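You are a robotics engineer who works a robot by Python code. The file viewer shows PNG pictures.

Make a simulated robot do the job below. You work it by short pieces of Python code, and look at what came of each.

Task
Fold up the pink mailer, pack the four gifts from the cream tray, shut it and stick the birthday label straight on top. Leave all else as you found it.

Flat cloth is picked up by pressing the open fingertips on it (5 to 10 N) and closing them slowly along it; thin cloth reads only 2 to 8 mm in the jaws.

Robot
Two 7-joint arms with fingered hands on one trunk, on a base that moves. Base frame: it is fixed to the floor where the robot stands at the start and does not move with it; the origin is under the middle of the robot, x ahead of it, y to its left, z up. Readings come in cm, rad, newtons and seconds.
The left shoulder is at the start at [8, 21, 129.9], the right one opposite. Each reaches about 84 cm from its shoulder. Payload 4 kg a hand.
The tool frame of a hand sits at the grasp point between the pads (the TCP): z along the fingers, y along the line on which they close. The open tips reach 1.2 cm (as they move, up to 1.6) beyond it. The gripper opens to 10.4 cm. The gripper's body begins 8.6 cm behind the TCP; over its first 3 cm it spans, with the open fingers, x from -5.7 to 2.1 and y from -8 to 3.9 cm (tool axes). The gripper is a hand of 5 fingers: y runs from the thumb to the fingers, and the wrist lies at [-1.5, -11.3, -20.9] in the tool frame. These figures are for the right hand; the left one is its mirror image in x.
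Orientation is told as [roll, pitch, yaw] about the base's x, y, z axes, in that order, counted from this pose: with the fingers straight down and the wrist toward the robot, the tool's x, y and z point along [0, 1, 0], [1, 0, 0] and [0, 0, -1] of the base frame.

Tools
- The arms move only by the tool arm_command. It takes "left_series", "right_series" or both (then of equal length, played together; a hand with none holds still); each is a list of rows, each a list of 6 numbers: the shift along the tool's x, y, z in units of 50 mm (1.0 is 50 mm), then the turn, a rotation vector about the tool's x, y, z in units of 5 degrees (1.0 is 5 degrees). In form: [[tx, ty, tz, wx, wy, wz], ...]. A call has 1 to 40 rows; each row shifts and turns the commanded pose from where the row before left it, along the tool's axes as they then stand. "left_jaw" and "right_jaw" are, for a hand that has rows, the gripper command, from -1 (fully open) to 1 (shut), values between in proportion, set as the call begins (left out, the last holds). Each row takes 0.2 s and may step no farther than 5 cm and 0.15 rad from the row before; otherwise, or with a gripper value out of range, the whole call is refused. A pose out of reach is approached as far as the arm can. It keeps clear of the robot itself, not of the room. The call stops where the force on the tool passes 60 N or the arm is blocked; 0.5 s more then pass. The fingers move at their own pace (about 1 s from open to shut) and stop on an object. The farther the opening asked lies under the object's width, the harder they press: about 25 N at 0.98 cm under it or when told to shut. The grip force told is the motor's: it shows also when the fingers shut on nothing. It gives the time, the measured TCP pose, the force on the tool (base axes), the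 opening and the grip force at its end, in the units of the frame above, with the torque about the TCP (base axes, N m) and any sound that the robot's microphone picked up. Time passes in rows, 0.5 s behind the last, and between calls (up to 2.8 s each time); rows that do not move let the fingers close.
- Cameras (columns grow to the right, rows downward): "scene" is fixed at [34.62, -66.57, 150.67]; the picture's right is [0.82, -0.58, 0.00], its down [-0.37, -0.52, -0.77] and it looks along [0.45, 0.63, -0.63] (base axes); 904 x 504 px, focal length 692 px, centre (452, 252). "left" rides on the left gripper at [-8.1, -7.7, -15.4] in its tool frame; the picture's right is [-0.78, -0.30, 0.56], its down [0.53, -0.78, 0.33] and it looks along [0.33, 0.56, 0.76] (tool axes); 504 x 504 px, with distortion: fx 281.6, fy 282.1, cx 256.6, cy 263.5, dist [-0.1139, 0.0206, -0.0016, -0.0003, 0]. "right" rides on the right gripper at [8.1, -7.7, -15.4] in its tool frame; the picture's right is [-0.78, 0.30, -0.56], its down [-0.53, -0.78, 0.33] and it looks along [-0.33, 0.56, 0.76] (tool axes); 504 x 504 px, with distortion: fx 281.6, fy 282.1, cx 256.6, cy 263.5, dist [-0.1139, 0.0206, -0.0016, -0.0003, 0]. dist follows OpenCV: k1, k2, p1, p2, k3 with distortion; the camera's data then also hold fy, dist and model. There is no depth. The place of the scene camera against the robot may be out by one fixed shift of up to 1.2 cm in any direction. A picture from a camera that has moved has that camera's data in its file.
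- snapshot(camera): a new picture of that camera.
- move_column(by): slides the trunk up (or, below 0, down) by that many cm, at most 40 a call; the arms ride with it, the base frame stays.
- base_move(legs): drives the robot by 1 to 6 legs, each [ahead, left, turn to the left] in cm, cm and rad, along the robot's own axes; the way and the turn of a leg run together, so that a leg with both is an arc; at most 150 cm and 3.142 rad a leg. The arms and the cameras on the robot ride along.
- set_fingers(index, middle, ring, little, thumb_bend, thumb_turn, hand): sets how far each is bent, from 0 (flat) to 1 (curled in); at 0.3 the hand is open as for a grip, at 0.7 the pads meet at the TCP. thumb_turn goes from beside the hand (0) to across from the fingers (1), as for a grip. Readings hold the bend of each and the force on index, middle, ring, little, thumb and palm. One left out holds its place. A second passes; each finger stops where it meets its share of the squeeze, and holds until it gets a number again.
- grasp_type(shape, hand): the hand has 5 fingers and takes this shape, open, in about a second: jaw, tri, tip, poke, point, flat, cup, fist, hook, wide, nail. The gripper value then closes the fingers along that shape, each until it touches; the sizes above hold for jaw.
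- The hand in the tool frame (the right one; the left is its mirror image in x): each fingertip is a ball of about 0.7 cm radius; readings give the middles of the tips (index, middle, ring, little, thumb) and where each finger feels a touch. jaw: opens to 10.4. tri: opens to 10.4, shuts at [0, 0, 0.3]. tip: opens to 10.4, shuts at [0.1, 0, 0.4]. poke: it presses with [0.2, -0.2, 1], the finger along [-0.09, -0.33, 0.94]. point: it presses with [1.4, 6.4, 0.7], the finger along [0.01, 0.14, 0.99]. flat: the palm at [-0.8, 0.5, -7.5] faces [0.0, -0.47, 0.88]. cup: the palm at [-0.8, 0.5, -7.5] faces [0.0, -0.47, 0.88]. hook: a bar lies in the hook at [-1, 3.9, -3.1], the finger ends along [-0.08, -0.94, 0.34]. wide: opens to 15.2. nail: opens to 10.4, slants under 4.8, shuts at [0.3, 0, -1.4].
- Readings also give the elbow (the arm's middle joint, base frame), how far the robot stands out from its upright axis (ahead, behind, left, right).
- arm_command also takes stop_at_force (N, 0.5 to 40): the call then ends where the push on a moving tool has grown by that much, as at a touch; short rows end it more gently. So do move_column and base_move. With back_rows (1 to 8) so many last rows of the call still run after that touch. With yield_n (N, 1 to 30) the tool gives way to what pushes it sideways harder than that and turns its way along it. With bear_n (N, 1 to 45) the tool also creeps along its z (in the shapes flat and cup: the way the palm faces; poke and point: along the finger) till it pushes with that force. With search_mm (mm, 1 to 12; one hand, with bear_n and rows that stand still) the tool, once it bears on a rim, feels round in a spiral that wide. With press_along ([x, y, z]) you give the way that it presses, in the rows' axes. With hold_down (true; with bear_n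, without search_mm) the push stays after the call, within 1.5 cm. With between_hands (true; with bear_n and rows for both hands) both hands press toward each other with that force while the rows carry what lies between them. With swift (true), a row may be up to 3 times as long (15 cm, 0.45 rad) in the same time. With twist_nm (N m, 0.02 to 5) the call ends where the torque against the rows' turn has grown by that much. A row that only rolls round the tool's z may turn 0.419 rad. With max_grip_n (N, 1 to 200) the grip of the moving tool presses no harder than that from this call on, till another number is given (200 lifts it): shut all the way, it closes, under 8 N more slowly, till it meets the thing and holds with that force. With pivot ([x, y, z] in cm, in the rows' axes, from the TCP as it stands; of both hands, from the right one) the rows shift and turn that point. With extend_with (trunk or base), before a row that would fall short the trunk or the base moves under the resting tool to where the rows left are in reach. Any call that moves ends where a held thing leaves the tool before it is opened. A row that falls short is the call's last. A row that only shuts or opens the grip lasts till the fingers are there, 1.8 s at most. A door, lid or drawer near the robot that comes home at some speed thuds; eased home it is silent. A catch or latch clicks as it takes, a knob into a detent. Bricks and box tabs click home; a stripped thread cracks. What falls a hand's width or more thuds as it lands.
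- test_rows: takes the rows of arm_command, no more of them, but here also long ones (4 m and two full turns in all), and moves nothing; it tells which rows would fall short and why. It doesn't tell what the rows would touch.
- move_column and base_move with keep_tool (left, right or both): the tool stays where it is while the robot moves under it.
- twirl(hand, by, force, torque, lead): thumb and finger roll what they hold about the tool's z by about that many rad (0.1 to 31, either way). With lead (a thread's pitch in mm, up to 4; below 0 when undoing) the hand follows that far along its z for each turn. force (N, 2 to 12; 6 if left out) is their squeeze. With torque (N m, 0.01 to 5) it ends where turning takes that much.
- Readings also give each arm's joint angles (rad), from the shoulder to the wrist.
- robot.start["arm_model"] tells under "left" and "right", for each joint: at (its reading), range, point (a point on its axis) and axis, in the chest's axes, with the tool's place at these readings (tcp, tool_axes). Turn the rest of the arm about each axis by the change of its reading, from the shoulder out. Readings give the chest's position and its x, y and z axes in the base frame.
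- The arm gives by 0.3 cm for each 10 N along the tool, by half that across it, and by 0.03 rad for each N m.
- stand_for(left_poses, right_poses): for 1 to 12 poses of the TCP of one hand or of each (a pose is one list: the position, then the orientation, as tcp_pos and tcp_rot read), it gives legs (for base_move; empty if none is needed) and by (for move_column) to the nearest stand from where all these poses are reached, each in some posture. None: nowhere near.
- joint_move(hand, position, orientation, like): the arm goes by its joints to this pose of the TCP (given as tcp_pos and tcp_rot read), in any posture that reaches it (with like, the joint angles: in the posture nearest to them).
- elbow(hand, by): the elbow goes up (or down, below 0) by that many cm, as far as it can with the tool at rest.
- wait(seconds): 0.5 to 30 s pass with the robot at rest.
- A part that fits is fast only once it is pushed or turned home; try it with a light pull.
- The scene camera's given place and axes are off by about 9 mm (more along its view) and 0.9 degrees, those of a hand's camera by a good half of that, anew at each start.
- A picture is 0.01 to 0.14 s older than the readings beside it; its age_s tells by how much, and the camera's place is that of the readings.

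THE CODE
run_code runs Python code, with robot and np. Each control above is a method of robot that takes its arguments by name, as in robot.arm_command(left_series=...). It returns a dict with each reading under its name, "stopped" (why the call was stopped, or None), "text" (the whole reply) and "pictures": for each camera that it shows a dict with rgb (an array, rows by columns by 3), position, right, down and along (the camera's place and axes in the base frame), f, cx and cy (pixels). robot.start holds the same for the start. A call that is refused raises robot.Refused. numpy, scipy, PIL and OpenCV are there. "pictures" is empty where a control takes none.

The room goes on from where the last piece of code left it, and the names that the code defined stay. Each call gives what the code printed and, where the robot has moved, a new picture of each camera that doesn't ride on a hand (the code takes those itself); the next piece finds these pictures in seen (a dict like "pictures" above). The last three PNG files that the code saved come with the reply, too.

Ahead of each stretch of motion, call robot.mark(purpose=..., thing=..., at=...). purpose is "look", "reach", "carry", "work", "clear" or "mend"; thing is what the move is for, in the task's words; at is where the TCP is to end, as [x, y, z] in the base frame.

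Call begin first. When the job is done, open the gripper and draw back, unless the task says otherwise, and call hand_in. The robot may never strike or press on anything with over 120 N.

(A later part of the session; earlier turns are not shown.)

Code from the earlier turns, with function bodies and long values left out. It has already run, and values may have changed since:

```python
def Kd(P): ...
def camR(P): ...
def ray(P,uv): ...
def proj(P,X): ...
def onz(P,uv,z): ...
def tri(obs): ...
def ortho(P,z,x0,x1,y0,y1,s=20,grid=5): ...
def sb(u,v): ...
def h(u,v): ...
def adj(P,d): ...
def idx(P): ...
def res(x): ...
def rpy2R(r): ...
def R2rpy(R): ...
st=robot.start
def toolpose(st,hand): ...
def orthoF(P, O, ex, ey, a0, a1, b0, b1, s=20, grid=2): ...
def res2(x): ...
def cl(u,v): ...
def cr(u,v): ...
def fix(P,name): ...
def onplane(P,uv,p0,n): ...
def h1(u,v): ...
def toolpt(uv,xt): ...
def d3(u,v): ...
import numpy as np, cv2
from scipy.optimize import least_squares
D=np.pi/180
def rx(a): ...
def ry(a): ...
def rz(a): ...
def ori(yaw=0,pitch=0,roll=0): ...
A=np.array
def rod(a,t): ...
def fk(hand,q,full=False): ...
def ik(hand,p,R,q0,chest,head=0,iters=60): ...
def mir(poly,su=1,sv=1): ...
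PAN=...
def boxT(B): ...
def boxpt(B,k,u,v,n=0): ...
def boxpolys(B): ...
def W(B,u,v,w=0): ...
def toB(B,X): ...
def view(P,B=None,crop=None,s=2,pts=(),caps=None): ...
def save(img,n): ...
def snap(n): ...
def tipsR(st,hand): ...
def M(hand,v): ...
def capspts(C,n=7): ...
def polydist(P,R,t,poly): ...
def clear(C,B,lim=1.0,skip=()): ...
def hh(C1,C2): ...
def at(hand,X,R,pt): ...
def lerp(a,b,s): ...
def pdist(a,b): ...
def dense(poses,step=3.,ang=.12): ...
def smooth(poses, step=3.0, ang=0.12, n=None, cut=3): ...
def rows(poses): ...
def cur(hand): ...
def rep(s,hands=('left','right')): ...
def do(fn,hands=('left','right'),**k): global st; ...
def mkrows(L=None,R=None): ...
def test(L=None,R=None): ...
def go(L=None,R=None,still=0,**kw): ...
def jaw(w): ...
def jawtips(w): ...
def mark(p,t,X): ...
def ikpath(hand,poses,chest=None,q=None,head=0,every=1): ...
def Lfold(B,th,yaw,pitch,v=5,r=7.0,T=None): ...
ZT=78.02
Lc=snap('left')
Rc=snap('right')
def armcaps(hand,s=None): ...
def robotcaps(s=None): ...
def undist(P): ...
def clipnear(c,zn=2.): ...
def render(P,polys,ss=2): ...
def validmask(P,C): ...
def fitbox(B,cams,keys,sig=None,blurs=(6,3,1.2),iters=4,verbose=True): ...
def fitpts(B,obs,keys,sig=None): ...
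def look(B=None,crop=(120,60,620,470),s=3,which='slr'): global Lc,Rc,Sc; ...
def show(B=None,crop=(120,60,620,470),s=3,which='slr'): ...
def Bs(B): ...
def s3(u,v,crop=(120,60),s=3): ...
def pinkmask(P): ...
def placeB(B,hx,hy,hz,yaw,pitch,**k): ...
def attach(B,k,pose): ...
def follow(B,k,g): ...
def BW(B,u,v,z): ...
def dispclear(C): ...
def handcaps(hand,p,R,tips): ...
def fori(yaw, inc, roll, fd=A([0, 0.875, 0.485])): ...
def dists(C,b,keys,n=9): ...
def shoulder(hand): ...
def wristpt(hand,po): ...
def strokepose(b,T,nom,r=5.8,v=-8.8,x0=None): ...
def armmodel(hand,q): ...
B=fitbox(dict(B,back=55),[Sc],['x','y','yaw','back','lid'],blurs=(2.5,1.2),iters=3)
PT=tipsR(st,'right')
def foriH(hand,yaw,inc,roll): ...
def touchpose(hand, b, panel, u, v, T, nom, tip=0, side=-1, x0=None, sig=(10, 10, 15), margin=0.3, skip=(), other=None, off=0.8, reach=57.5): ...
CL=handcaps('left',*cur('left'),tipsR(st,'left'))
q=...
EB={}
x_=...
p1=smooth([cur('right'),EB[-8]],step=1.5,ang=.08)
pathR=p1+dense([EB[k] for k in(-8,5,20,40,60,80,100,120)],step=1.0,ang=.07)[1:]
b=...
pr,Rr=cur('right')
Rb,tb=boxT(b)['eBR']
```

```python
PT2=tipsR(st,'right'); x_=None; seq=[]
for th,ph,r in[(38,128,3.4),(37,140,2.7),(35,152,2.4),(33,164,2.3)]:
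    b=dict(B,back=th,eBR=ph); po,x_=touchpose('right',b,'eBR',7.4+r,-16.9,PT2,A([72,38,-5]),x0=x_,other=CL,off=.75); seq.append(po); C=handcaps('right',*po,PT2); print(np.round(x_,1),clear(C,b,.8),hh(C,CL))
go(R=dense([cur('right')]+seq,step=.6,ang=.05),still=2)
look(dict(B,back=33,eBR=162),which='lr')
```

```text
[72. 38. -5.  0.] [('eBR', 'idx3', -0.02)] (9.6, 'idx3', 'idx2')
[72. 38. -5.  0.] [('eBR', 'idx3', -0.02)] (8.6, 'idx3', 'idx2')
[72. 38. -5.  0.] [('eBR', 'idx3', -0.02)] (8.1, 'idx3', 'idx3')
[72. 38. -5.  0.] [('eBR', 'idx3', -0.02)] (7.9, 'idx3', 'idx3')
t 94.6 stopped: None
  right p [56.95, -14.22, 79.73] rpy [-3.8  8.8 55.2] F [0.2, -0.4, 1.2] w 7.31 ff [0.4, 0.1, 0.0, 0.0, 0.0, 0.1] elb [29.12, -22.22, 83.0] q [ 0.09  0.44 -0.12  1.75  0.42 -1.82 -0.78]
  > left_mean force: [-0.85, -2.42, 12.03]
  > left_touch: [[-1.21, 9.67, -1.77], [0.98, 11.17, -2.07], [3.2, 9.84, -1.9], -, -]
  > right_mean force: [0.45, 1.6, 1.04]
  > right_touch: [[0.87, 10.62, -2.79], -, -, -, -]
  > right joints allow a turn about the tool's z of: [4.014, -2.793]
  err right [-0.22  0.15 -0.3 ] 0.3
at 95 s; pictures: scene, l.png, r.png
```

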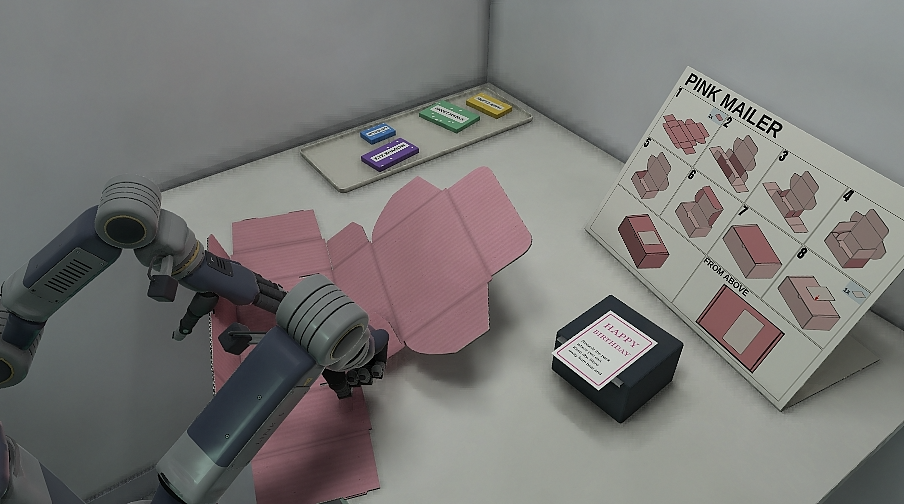

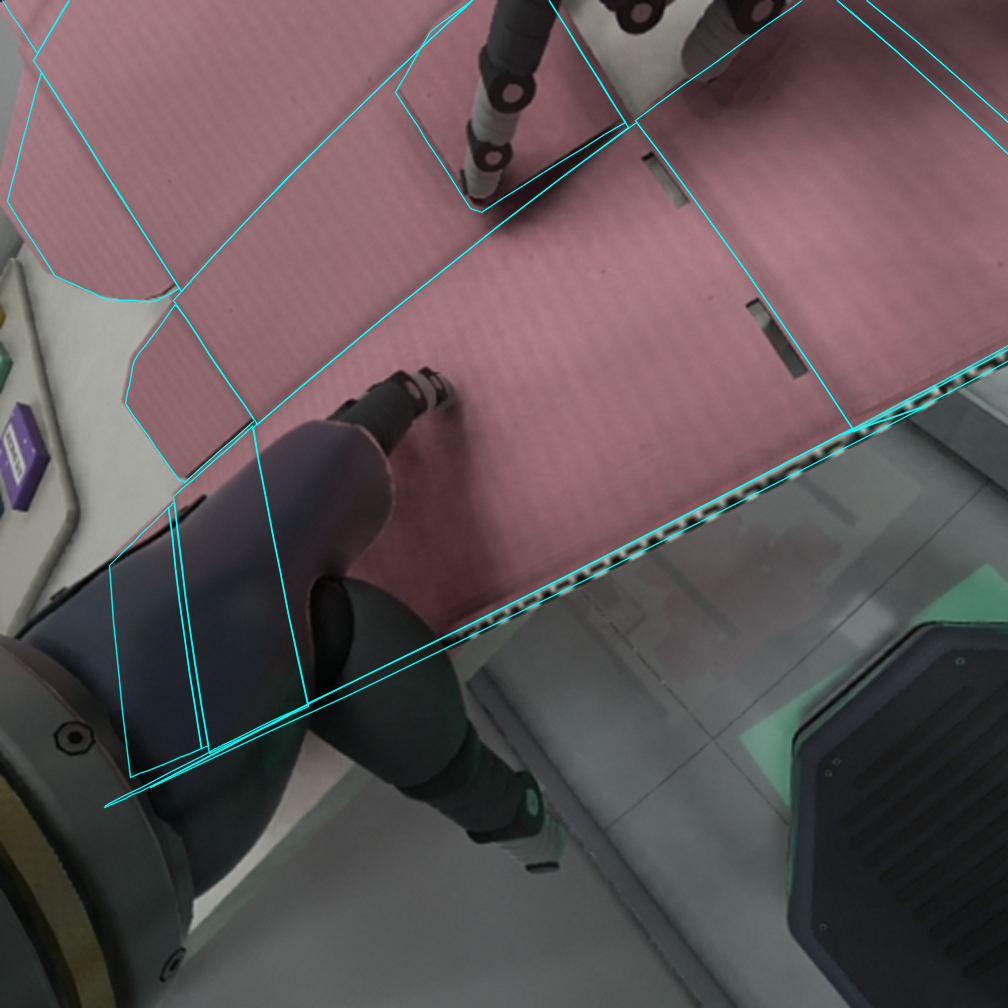

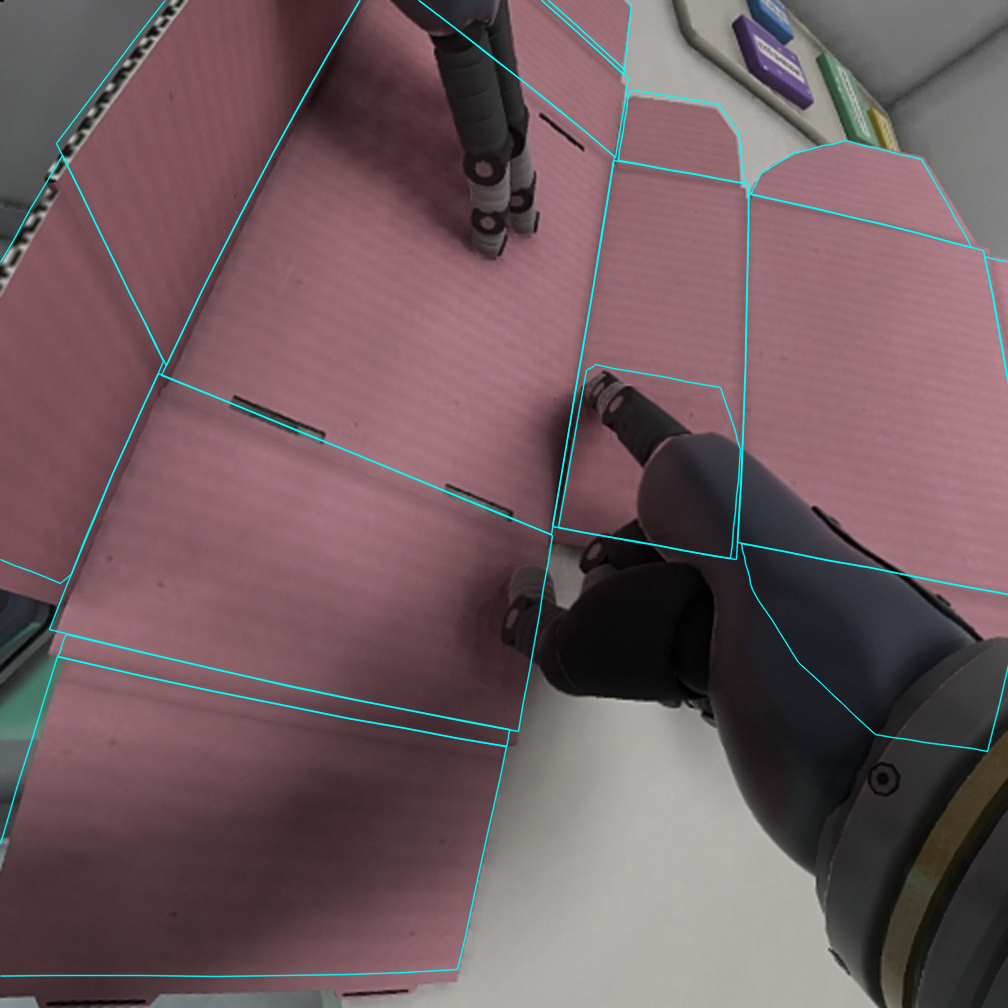

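```python
PTm=PT.copy(); PTm[0]=[1.0,9.9,-2.6]
x_=None; EF={}; q=A(st['right_joint angles'])
for ph in(-10,5,20,40,60,80,100,120,135,150,166):
    th=73 if ph<=0 else max(73+12*np.cos(ph*D)*min(1,ph/12),68)
    b=dict(B,front=th,eFR=ph,eBR=84); po,x_=touchpose('right',b,'eFR',-7.4-3.0,-16.4,PTm,A([np.interp(ph,[0,160],[84,96]),36,0]),x0=x_,other=CL); EF[ph]=po
    C=handcaps('right',*po,PTm); print(ph,np.round(x_,1),clear(C,b,.5),hh(C,CL)); q=ikpath('right',[po],q=q)
ret=[cur('right')]
for th,ph in[(42,140),(50,112),(56,84),(57,68)]:
    ret.append(touchpose('right',dict(B,back=th,eBR=ph),'eBR',7.4+2.6,-16.0,PTm,A([76,36,-5]))[0])
via=[at('right',W(B,-3,-20.5,5),fori(B['yaw']+82,34,-2),PTm[0]),at('right',W(B,-10,-20.5,4.2),fori(B['yaw']+84,35,0),PTm[0])]
pathR=smooth(ret+via+[EF[-10]],step=2.0,ang=.08,cut=1)
for po in pathR[4:]: print(np.round(toB(B,po[0]+po[1]@PTm[0]),1),clear(handcaps('right',*po,PTm),dict(B,eBR=84),.6))
test(R=pathR+dense(list(EF.values()))[1:])
```

```text
-10 [79.4 24.5  6.7  0.3] [('eFR', 'idx2', -0.06)] (14.7, 'idx2', 'cam')
0 e 0.0 q [ 0.4  -0.22  0.13  2.23  0.82 -1.93 -1.15] elb [ 10. -18.  82.] wr [ 33. -30.  97.]
5 [84.  35.2 -0.   0. ] [('eFR', 'idx2', -0.02)] (14.3, 'palm', 'cam')
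0 e 1.71 q [ 1.62  0.13 -1.33  2.22  0.75 -1.99 -1.  ] elb [ 16. -24.  81.] wr [ 38. -28. 102.]
20 [85.5 36.  -0.  -0. ] [('eFR', 'idx3', -0.0)] (14.5, 'palm', 'cam')
0 e 0.03 q [ 1.5   0.35 -1.32  2.16  0.92 -1.9  -0.85] elb [ 17. -31.  83.] wr [ 40. -29. 102.]
40 [87. 36.  0.  0.] [('eFR', 'idx3', 0.0)] (13.9, 'idx3', 'idx1')
0 e 0.0 q [ 1.35  0.44 -1.22  2.09  0.97 -1.86 -0.82] elb [ 19. -33.  84.] wr [ 42. -29. 102.]
60 [88.5 36.   0.   0. ] [('eFR', 'idx3', -0.0)] (12.6, 'idx3', 'idx1')
0 e 0.0 q [ 1.21  0.49 -1.15  2.03  1.   -1.84 -0.79] elb [ 21. -34.  84.] wr [ 44. -28. 103.]
80 [90. 36. -0.  0.] [('eFR', 'idx3', -0.0)] (10.9, 'idx3', 'idx1')
0 e 0.0 q [ 1.09  0.53 -1.09  1.99  1.01 -1.82 -0.76] elb [ 23. -35.  85.] wr [ 46. -27. 103.]
100 [91.5 36.   0.  -0. ] [('eFR', 'idx3', 0.0)] (9.1, 'idx3', 'idx1')
0 e 0.0 q [ 0.99  0.56 -1.06  1.97  1.01 -1.81 -0.73] elb [ 25. -35.  85.] wr [ 47. -25. 103.]
120 [93. 36. -0.  0.] [('eFR', 'idx3', -0.0)] (7.3, 'idx3', 'idx1')
0 e 0.0 q [ 0.91  0.56 -1.04  1.96  1.   -1.8  -0.7 ] elb [ 26. -34.  85.] wr [ 47. -23. 104.]
135 [94.1 36.   0.   0. ] [('eFR', 'idx3', -0.0)] (6.1, 'idx3', 'idx1')
0 e 0.0 q [ 0.86  0.55 -1.03  1.95  0.97 -1.79 -0.69] elb [ 27. -33.  85.] wr [ 47. -22. 103.]
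150 [95.2 36.  -0.   0. ] [('eFR', 'idx3', 0.0)] (5.3, 'idx3', 'idx1')
0 e 0.03 q [ 0.83  0.53 -1.03  1.95  0.95 -1.79 -0.69] elb [ 27. -33.  85.] wr [ 47. -21. 103.]
166 [96. 36.  0.  0.] [('eFR', 'idx3', 0.0)] (5.1, 'idx3', 'idx1')
0 e 0.0 q [ 0.81  0.5  -1.05  1.97  0.92 -1.78 -0.69] elb [ 26. -32.  84.] wr [ 47. -20. 102.]
[  5.1 -11.6   4.9] [('eBR', 'idx3', -0.77)]
[  5.  -13.5   4.6] []
[  3.8 -15.    4.6] []
[  2.2 -16.2   4.7] []
[  0.6 -17.5   4.8] []
[ -0.9 -18.8   4.9] []
[ -2.5 -20.    5. ] []
[ -4.4 -20.5   4.8] []
[ -6.4 -20.5   4.6] []
[ -8.3 -20.5   4.4] []
[ -9.9 -20.1   4.1] []
[-10.1 -18.8   3.5] []
[-10.1 -17.5   2.9] []
[-10.1 -16.6   2.5] []
[-10.1 -16.1   2.3] []
TEST: every row is in reach
right fingertips at the last pose, as now bent (base frame): [[48.7, -0.8, 82.1], [48.1, -11.8, 85.5], [49.6, -12.4, 86.0], [51.2, -12.8, 86.5], [47.2, -9.5, 81.1]]
at 95 s; pictures: scene
```

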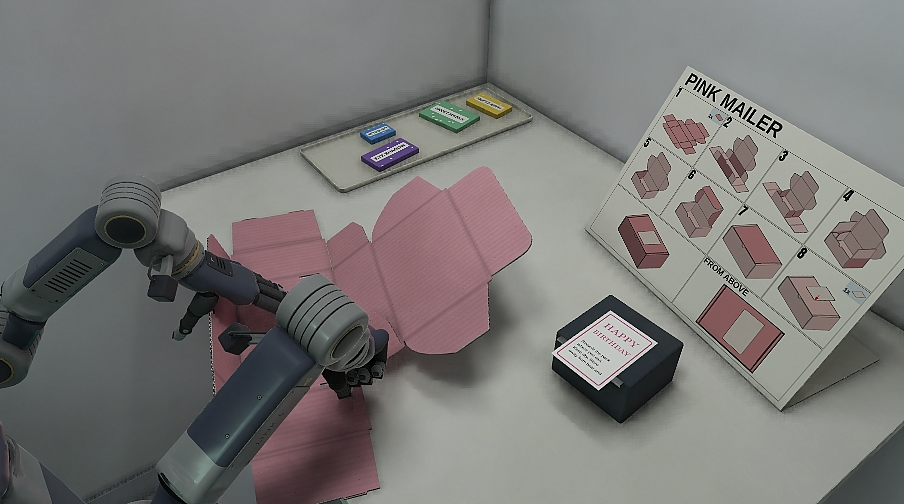

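```python
x_=None; EF={}
for ph in(-10,5,20,40,60,80,100,120,135,150,166):
    th=73 if ph<=0 else max(73+12*np.cos(ph*D)*min(1,ph/12),68)
    b=dict(B,front=th,eFR=ph,eBR=84); po,x_=touchpose('right',b,'eFR',-7.4-3.3,-16.2,PTm,A([np.interp(ph,[0,160],[82,96]),np.interp(ph,[0,100],[25,31]),0]),x0=x_,other=CL); EF[ph]=po
via=[at('right',W(B,-3,-20.5,5),fori(B['yaw']+80,29,-2),PTm[0]),at('right',W(B,-10.3,-20.5,4),fori(B['yaw']+81,25,2),PTm[0])]
pathR=smooth(ret+via+[EF[-10]],step=2.2,ang=.08,cut=1)
p2=dense([EF[k] for k in(-10,5,20,40,60,80,100,120)],step=1.1,ang=.07)
print(len(pathR),len(p2)); test(R=pathR+p2[1:])
mark('work','right front ear of the pink mailer',EF[166][0])
go(R=pathR+p2[1:],still=1)
print(st['right_fingertips'])
look(dict(B,front=69,eFR=120,eBR=84))
```

```text
18 17
TEST: every row is in reach
right fingertips at the last pose, as now bent (base frame): [[50.0, -4.5, 83.4], [48.6, -15.7, 85.8], [50.1, -16.5, 86.3], [51.7, -17.0, 86.8], [48.0, -13.0, 81.6]]
t 104.7 stopped: None
  right p [48.13, -14.63, 81.02] rpy [ 0.   2.1 72.9] F [0.4, 0.5, 0.1] w 7.61 ff [0.7, 0.0, 0.1, 0.0, 0.0, 0.1] elb [30.34, -48.67, 111.68] q [ 1.1   1.57 -1.93  1.98  1.75 -0.69 -0.56]
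  > left_touch: [[-1.17, 9.68, -1.93], [0.98, 11.35, -2.17], [3.22, 9.98, -1.98], -, -]
  > right_touch: [[1.61, 10.9, -3.13], -, -, -, -]
  > right joints allow a turn about the tool's z of: [0.175, -2.967]
  err right [ 0.15 -0.13  0.27] 0.3
[[1.2, 10.03, -3.13], [-0.89, -1.15, -4.9], [-2.55, -1.51, -5.4], [-4.14, -1.6, -5.82], [0.46, 1.35, -0.78]]
at 105 s; pictures: scene, s.png, l.png, r.png
```

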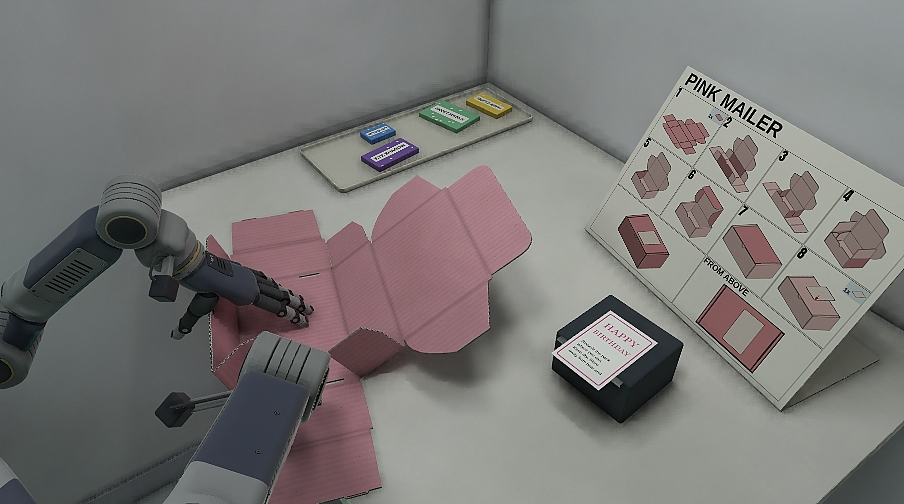

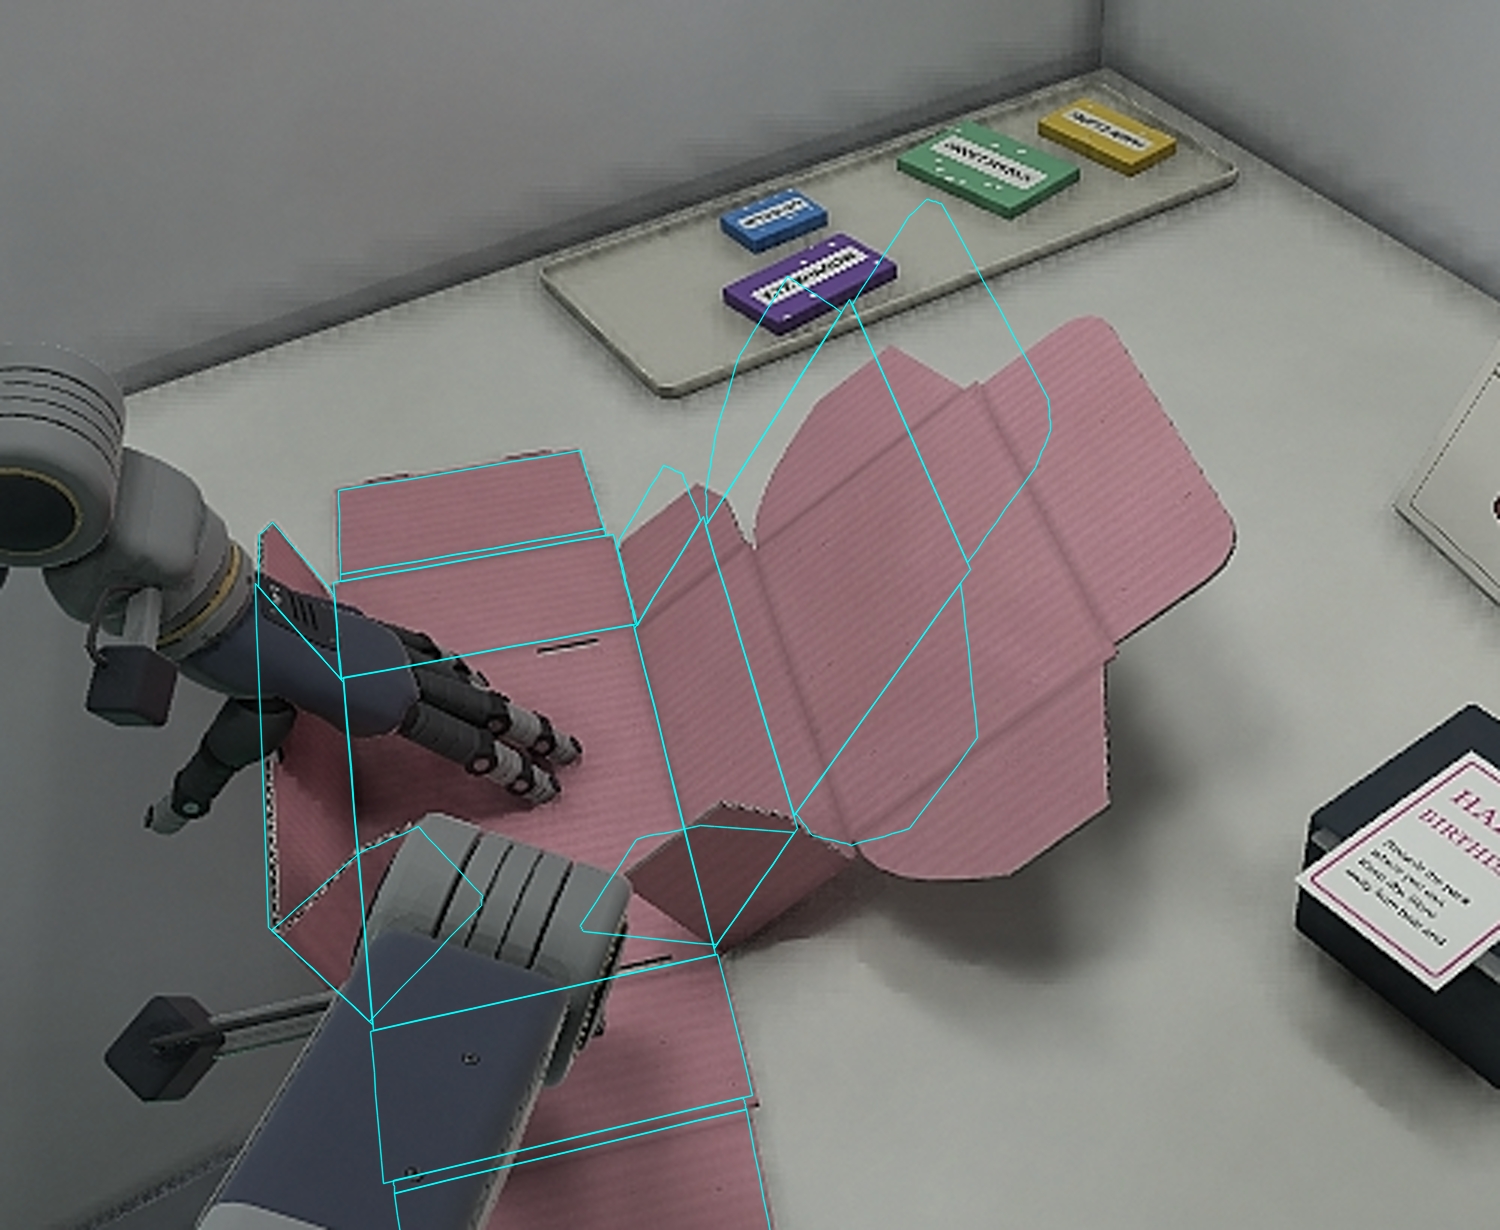

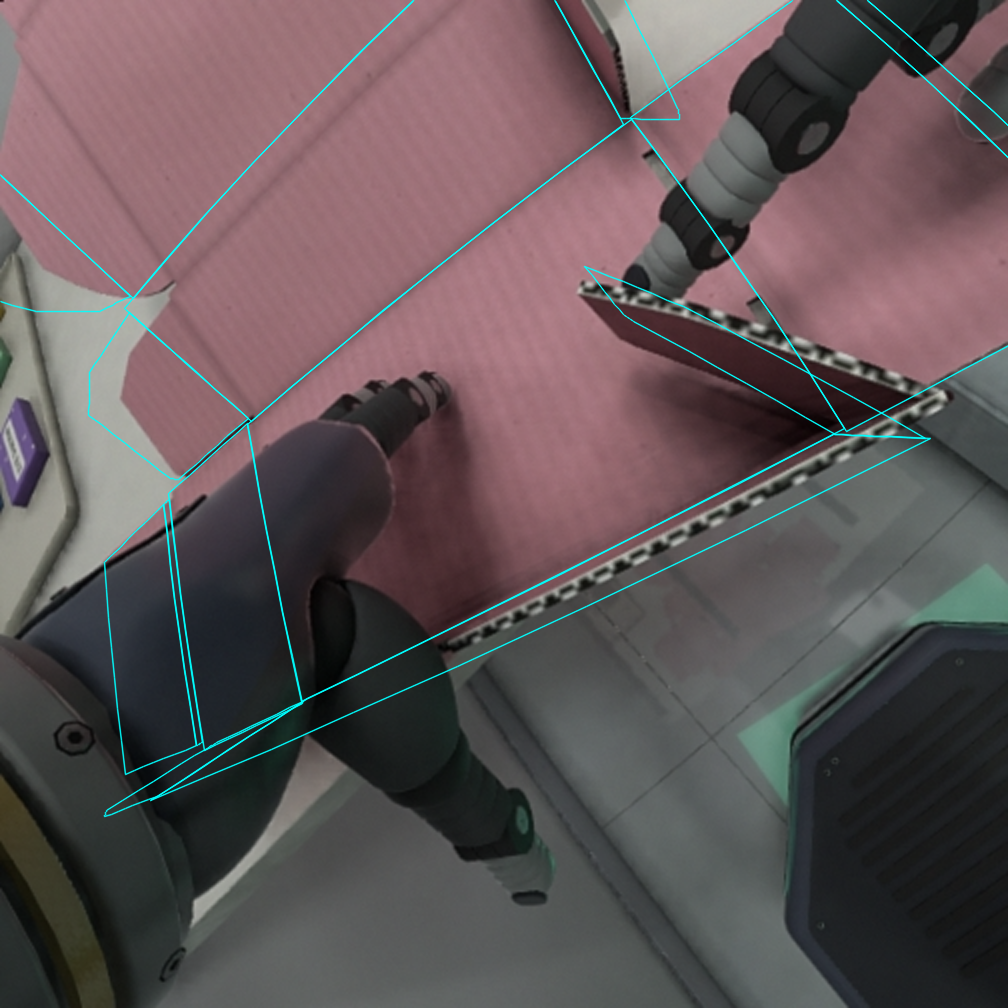

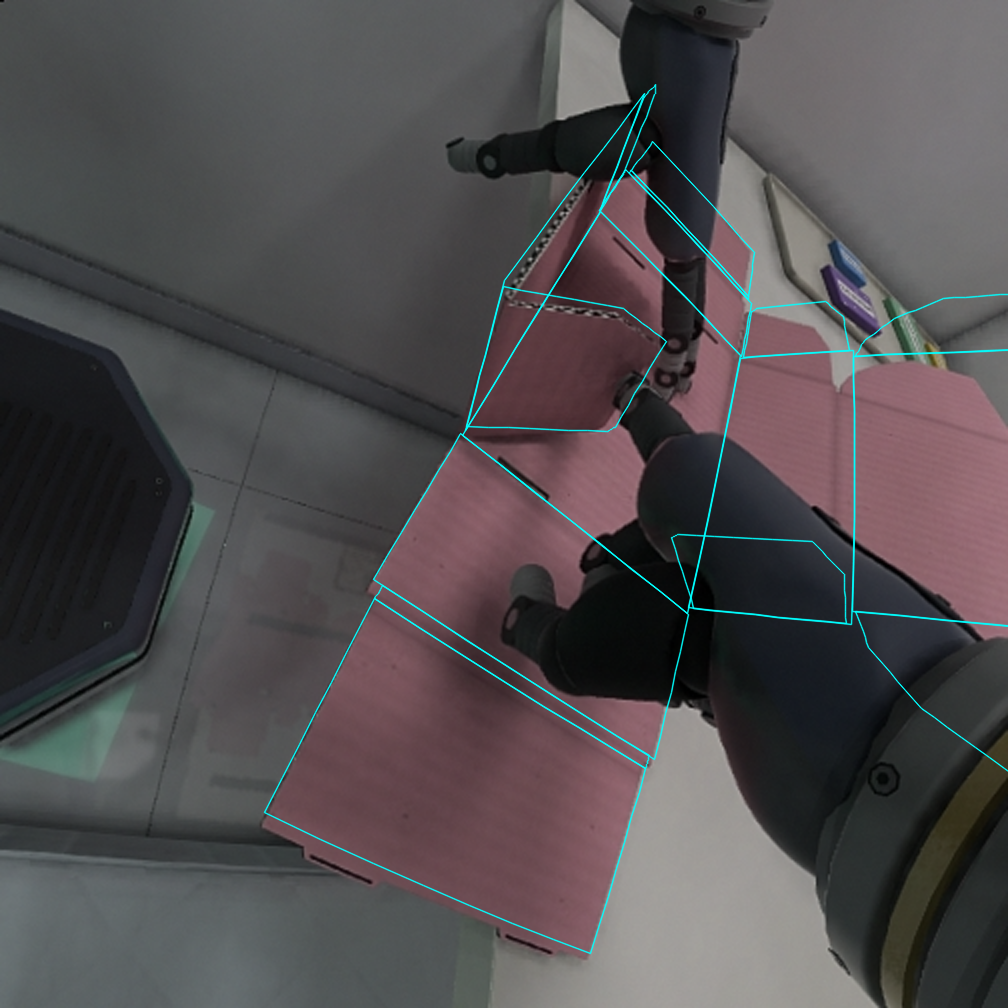

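```python
import inspect
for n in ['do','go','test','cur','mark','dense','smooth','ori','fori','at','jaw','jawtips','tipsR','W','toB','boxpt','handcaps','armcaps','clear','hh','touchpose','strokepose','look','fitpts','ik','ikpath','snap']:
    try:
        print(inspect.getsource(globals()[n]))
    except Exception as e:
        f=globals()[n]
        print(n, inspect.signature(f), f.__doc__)
print(B)
```

```text
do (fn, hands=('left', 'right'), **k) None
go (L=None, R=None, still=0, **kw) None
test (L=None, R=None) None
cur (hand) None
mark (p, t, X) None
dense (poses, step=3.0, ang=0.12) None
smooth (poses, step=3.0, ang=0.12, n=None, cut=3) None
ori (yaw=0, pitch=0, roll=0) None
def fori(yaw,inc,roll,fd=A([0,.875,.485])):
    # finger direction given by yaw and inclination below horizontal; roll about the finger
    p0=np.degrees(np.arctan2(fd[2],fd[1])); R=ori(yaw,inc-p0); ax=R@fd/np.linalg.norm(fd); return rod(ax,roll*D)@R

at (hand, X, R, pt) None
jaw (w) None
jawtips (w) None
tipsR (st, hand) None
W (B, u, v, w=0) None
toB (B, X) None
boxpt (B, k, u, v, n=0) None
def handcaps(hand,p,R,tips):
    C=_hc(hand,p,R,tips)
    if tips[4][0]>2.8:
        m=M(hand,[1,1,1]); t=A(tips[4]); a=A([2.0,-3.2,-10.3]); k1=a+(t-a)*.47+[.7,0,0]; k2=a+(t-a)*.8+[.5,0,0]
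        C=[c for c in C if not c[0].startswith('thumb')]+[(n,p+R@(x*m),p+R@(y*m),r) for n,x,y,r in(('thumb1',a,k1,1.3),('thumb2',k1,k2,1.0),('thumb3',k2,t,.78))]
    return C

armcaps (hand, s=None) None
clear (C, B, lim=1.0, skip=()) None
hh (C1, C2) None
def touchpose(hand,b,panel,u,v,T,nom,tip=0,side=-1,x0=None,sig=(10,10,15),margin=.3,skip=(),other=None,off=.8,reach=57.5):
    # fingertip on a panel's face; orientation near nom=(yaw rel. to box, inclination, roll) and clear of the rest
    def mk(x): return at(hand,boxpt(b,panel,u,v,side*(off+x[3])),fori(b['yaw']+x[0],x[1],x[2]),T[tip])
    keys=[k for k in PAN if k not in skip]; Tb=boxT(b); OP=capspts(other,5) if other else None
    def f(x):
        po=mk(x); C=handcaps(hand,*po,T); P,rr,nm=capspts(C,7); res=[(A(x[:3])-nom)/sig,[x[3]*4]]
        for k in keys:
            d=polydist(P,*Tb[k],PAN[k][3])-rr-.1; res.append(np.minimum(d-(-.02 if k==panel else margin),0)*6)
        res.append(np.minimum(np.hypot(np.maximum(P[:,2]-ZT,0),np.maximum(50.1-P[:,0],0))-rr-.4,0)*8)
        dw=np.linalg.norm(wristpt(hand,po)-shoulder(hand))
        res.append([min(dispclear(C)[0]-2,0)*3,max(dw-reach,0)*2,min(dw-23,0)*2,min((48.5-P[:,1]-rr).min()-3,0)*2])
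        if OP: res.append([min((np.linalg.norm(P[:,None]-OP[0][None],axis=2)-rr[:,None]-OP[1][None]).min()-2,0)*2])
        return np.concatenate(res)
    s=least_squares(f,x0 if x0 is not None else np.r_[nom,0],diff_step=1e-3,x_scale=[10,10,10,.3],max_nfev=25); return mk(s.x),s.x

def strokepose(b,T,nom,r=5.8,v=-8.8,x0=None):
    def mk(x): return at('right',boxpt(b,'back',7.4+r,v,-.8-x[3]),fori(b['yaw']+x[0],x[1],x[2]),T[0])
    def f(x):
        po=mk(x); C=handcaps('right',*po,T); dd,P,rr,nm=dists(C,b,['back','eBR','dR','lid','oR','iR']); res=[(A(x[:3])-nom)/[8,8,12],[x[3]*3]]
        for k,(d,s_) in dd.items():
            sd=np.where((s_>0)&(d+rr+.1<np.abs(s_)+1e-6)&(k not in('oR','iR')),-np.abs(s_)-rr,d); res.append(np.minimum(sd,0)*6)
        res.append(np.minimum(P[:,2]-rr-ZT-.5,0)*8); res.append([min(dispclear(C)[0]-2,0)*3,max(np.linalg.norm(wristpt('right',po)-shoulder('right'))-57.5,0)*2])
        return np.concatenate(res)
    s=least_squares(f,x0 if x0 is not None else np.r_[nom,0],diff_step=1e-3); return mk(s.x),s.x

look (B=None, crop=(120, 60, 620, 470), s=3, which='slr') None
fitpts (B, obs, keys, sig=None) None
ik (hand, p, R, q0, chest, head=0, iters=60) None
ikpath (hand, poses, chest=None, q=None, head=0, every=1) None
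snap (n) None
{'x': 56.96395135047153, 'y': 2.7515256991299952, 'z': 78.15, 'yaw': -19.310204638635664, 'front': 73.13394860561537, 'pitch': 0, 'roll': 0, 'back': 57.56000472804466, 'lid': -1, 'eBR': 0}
at 105 s; pictures: none, as the robot has not moved
```

```python
B['back']=34.5; B['eBR']=92; B['eFR']=121; B['lid']=-2
look(B)
print({k:(np.round(v,2) if not isinstance(v,(dict,str,type(None))) else '') for k,v in st.items() if k not in('text','pictures')})
print(st['text'])
print(EF.keys())
for k in EF: 
    e=EF[k]; 
    try: print(k, np.round(e[0],2))
    except Exception as ex: print(k,e)
```

```text
Traceback (most recent call last):
  File "code61", line 4, in <module>
    print({k:(np.round(v,2) if not isinstance(v,(dict,str,type(None))) else '') for k,v in st.items() if k not in('text','pictures')})
              ~~~~~~~~^^^^^
ValueError: setting an array element with a sequence. The requested array has an inhomogeneous shape after 1 dimensions. The detected shape was (5,) + inhomogeneous part.
at 106 s; pictures: s.png, l.png, r.png
```

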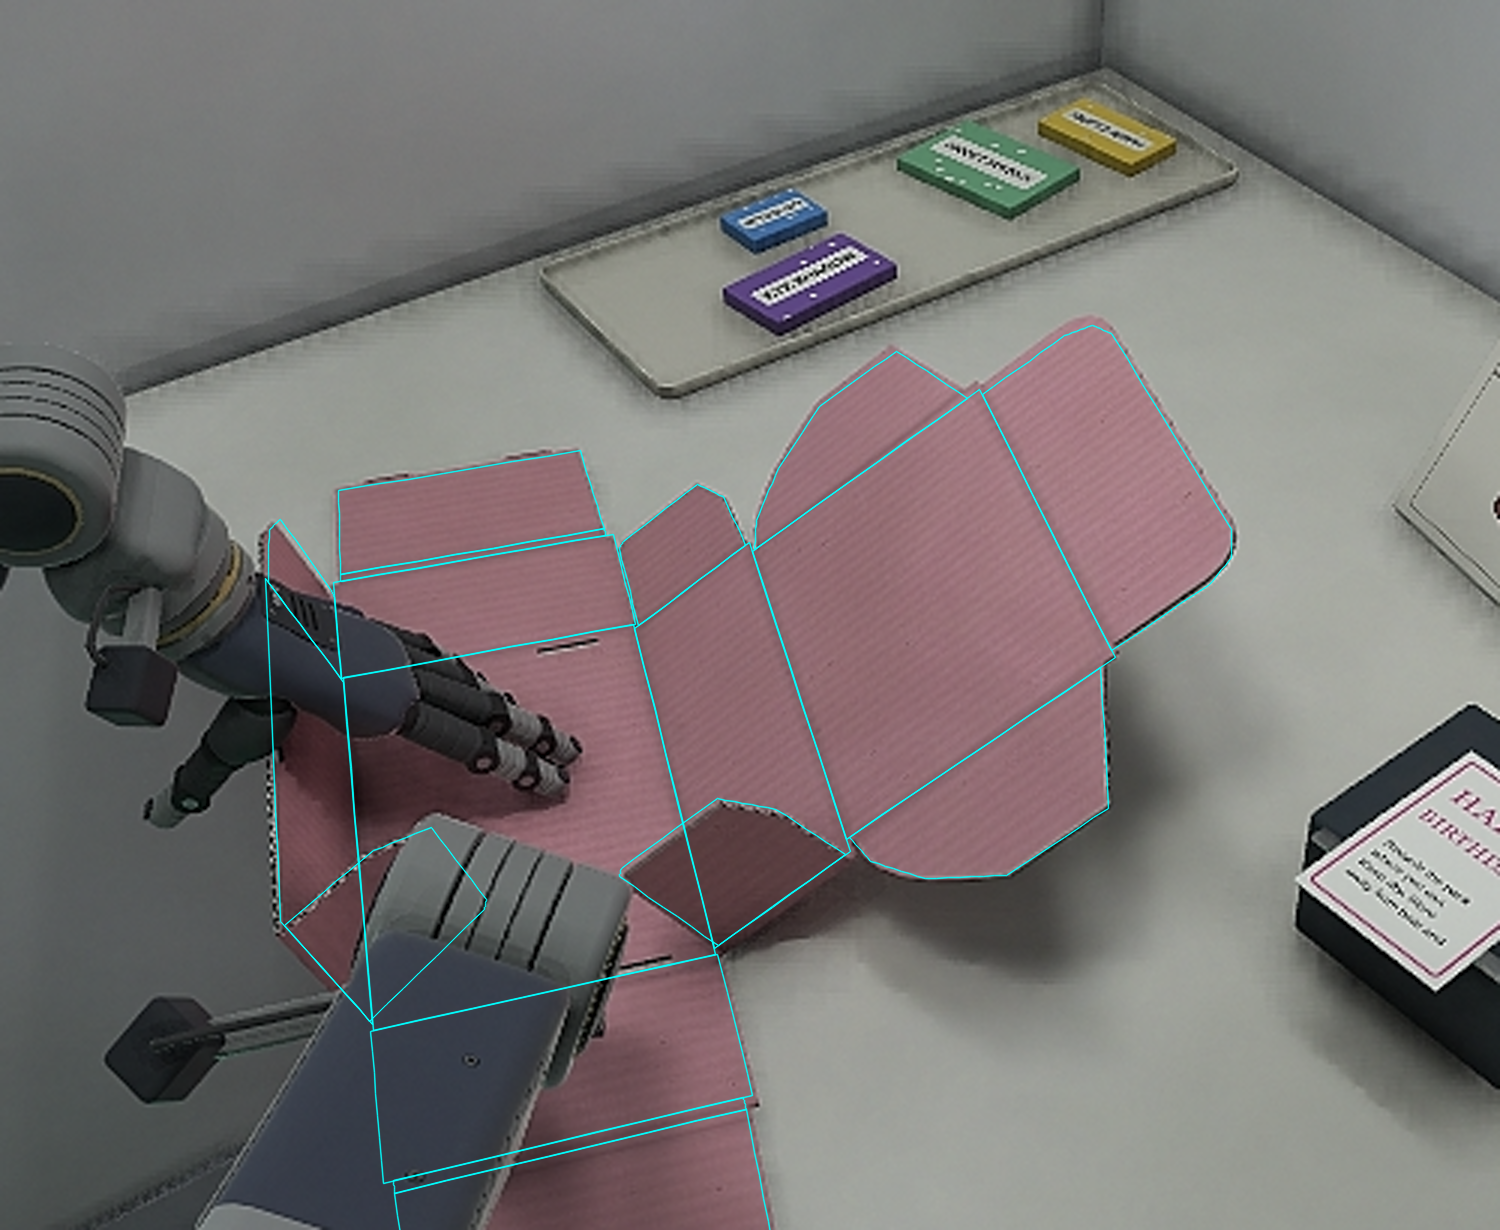

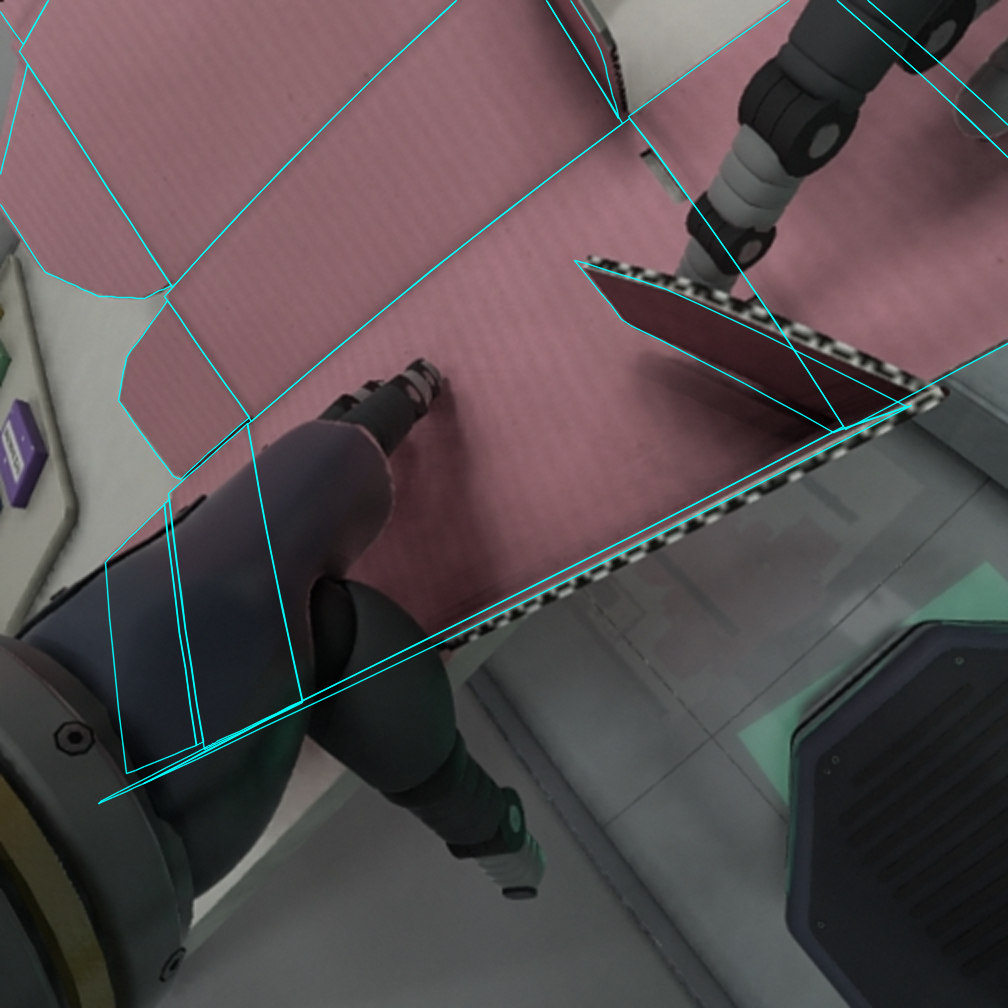

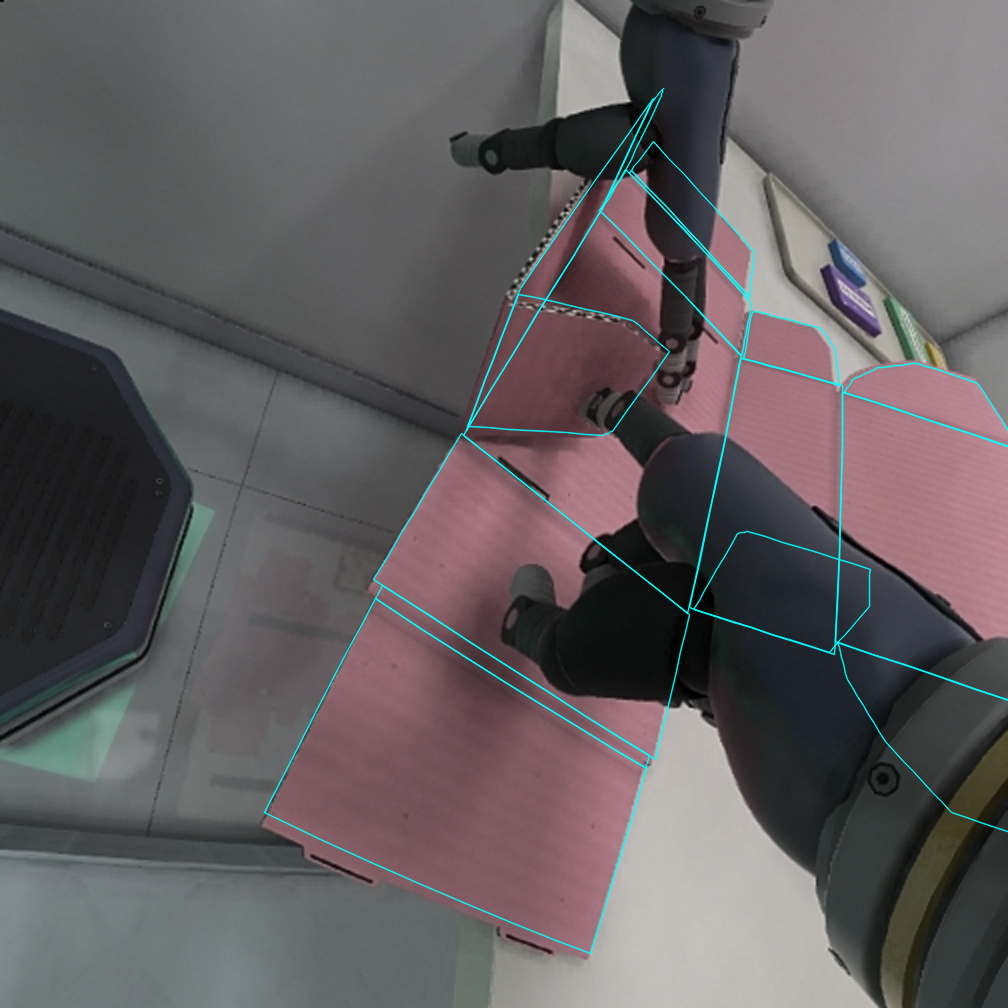

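```python
print(st['text'])
print(st.keys())
for k in EF: 
    e=EF[k]; print(k,type(e),len(e))
    try: print(np.round(e[0],2), np.round(e[1],2))
    except Exception as ex: print(k,e)
print(PAN['eFR']); print(PAN['front'])
print(PT,PTm)
print(np.round(cur('right')[0],2))
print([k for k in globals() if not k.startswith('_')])
```

```text
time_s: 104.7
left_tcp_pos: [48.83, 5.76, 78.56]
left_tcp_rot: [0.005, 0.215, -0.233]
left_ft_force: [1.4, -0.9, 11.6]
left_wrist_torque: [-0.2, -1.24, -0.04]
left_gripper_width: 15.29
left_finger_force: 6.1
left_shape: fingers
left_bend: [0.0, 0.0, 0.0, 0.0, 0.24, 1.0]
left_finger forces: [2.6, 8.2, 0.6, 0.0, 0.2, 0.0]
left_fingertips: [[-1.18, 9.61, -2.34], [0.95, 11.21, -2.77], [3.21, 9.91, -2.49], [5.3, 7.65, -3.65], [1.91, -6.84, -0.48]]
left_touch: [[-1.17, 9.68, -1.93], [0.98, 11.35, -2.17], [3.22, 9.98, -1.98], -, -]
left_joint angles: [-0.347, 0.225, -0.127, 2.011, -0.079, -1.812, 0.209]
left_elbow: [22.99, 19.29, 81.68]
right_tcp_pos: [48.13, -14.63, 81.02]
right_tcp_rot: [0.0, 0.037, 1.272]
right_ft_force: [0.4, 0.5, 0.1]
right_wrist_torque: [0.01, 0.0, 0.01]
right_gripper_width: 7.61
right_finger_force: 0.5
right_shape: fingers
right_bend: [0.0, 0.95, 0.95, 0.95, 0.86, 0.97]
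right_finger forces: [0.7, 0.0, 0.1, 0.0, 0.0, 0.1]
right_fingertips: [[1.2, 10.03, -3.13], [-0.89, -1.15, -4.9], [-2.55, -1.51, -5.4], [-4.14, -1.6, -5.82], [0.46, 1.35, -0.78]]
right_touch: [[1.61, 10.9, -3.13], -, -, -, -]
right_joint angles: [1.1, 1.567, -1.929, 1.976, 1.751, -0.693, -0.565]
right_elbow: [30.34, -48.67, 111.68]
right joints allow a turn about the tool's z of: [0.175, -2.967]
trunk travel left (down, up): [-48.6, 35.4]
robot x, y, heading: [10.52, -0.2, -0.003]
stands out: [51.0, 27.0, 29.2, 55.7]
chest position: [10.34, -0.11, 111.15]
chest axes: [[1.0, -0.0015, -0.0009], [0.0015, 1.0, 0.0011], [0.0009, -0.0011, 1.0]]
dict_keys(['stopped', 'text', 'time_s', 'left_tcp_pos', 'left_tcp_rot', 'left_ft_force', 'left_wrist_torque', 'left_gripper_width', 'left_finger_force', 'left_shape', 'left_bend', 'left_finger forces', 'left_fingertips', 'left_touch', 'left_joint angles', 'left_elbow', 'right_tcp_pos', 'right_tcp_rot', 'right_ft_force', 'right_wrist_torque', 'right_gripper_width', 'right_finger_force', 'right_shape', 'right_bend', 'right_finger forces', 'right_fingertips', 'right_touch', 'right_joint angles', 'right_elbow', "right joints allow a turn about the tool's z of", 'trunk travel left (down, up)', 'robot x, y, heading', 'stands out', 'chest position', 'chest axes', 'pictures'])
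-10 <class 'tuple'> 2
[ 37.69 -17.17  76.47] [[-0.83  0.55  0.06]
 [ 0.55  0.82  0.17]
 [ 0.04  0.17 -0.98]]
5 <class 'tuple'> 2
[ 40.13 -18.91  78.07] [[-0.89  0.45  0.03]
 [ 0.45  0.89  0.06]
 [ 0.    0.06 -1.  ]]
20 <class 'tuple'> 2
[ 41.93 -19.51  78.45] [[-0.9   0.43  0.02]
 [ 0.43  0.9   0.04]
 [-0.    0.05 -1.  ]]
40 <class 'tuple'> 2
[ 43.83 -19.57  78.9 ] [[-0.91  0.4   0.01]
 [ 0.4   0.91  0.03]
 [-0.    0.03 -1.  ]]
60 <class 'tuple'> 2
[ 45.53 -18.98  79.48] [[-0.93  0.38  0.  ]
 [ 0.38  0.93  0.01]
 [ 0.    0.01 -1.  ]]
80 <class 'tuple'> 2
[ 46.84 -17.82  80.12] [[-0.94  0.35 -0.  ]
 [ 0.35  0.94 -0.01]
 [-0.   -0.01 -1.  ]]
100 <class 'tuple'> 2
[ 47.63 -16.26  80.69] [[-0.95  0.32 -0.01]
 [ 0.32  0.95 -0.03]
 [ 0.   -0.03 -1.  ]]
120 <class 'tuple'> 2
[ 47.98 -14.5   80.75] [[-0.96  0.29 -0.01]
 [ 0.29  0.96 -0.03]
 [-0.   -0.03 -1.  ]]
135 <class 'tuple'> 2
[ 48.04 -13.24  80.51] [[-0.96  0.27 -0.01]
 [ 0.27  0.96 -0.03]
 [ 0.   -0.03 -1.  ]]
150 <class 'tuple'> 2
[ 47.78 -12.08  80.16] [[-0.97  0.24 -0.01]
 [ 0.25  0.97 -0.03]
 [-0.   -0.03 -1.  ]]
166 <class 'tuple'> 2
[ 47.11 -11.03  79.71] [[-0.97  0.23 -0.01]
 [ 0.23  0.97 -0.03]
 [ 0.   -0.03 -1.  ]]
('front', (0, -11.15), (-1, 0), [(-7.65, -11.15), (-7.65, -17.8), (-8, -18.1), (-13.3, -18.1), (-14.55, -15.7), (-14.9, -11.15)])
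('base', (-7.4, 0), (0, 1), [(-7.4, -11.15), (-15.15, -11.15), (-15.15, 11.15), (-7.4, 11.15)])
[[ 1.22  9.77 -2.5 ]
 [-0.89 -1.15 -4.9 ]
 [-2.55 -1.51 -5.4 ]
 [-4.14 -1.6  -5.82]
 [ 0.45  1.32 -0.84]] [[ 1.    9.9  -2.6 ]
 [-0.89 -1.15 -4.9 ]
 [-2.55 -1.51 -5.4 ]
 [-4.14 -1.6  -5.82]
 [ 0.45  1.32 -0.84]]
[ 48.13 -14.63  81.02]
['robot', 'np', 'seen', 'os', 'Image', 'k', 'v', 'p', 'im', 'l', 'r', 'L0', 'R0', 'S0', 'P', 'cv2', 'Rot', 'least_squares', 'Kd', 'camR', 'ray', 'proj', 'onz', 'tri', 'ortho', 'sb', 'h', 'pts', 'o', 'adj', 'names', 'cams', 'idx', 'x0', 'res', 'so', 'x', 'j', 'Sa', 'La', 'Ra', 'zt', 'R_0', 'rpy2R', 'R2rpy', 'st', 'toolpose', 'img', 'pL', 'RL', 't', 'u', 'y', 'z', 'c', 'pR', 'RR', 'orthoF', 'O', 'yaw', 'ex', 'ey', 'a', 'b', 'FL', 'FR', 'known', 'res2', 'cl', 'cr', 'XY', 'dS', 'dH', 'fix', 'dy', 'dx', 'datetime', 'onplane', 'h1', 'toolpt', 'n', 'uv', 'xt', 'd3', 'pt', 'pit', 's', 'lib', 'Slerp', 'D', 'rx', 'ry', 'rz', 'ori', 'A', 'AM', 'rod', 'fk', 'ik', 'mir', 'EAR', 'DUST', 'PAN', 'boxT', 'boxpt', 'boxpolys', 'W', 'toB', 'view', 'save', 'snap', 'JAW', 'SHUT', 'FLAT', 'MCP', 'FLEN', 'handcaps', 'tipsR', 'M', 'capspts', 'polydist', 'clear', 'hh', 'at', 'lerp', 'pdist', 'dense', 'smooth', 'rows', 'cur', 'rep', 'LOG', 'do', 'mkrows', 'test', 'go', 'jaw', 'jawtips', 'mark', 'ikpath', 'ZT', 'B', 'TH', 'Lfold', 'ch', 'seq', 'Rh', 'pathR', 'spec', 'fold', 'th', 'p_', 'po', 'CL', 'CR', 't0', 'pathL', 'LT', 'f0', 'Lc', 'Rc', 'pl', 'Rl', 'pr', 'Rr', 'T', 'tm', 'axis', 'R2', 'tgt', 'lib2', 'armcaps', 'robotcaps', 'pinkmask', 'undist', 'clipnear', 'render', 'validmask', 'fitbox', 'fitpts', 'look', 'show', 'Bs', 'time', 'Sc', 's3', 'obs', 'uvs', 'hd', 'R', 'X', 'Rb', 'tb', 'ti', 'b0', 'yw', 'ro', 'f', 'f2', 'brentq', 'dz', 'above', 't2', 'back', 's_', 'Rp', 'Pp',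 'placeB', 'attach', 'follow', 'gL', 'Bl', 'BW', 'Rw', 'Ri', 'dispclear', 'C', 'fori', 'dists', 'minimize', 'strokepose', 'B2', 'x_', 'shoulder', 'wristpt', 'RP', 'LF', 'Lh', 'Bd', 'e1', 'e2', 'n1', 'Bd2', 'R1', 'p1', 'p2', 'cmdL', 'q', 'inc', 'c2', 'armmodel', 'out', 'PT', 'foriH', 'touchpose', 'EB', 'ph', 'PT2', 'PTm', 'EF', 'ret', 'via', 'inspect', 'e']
at 106 s; pictures: none, as the robot has not moved
```

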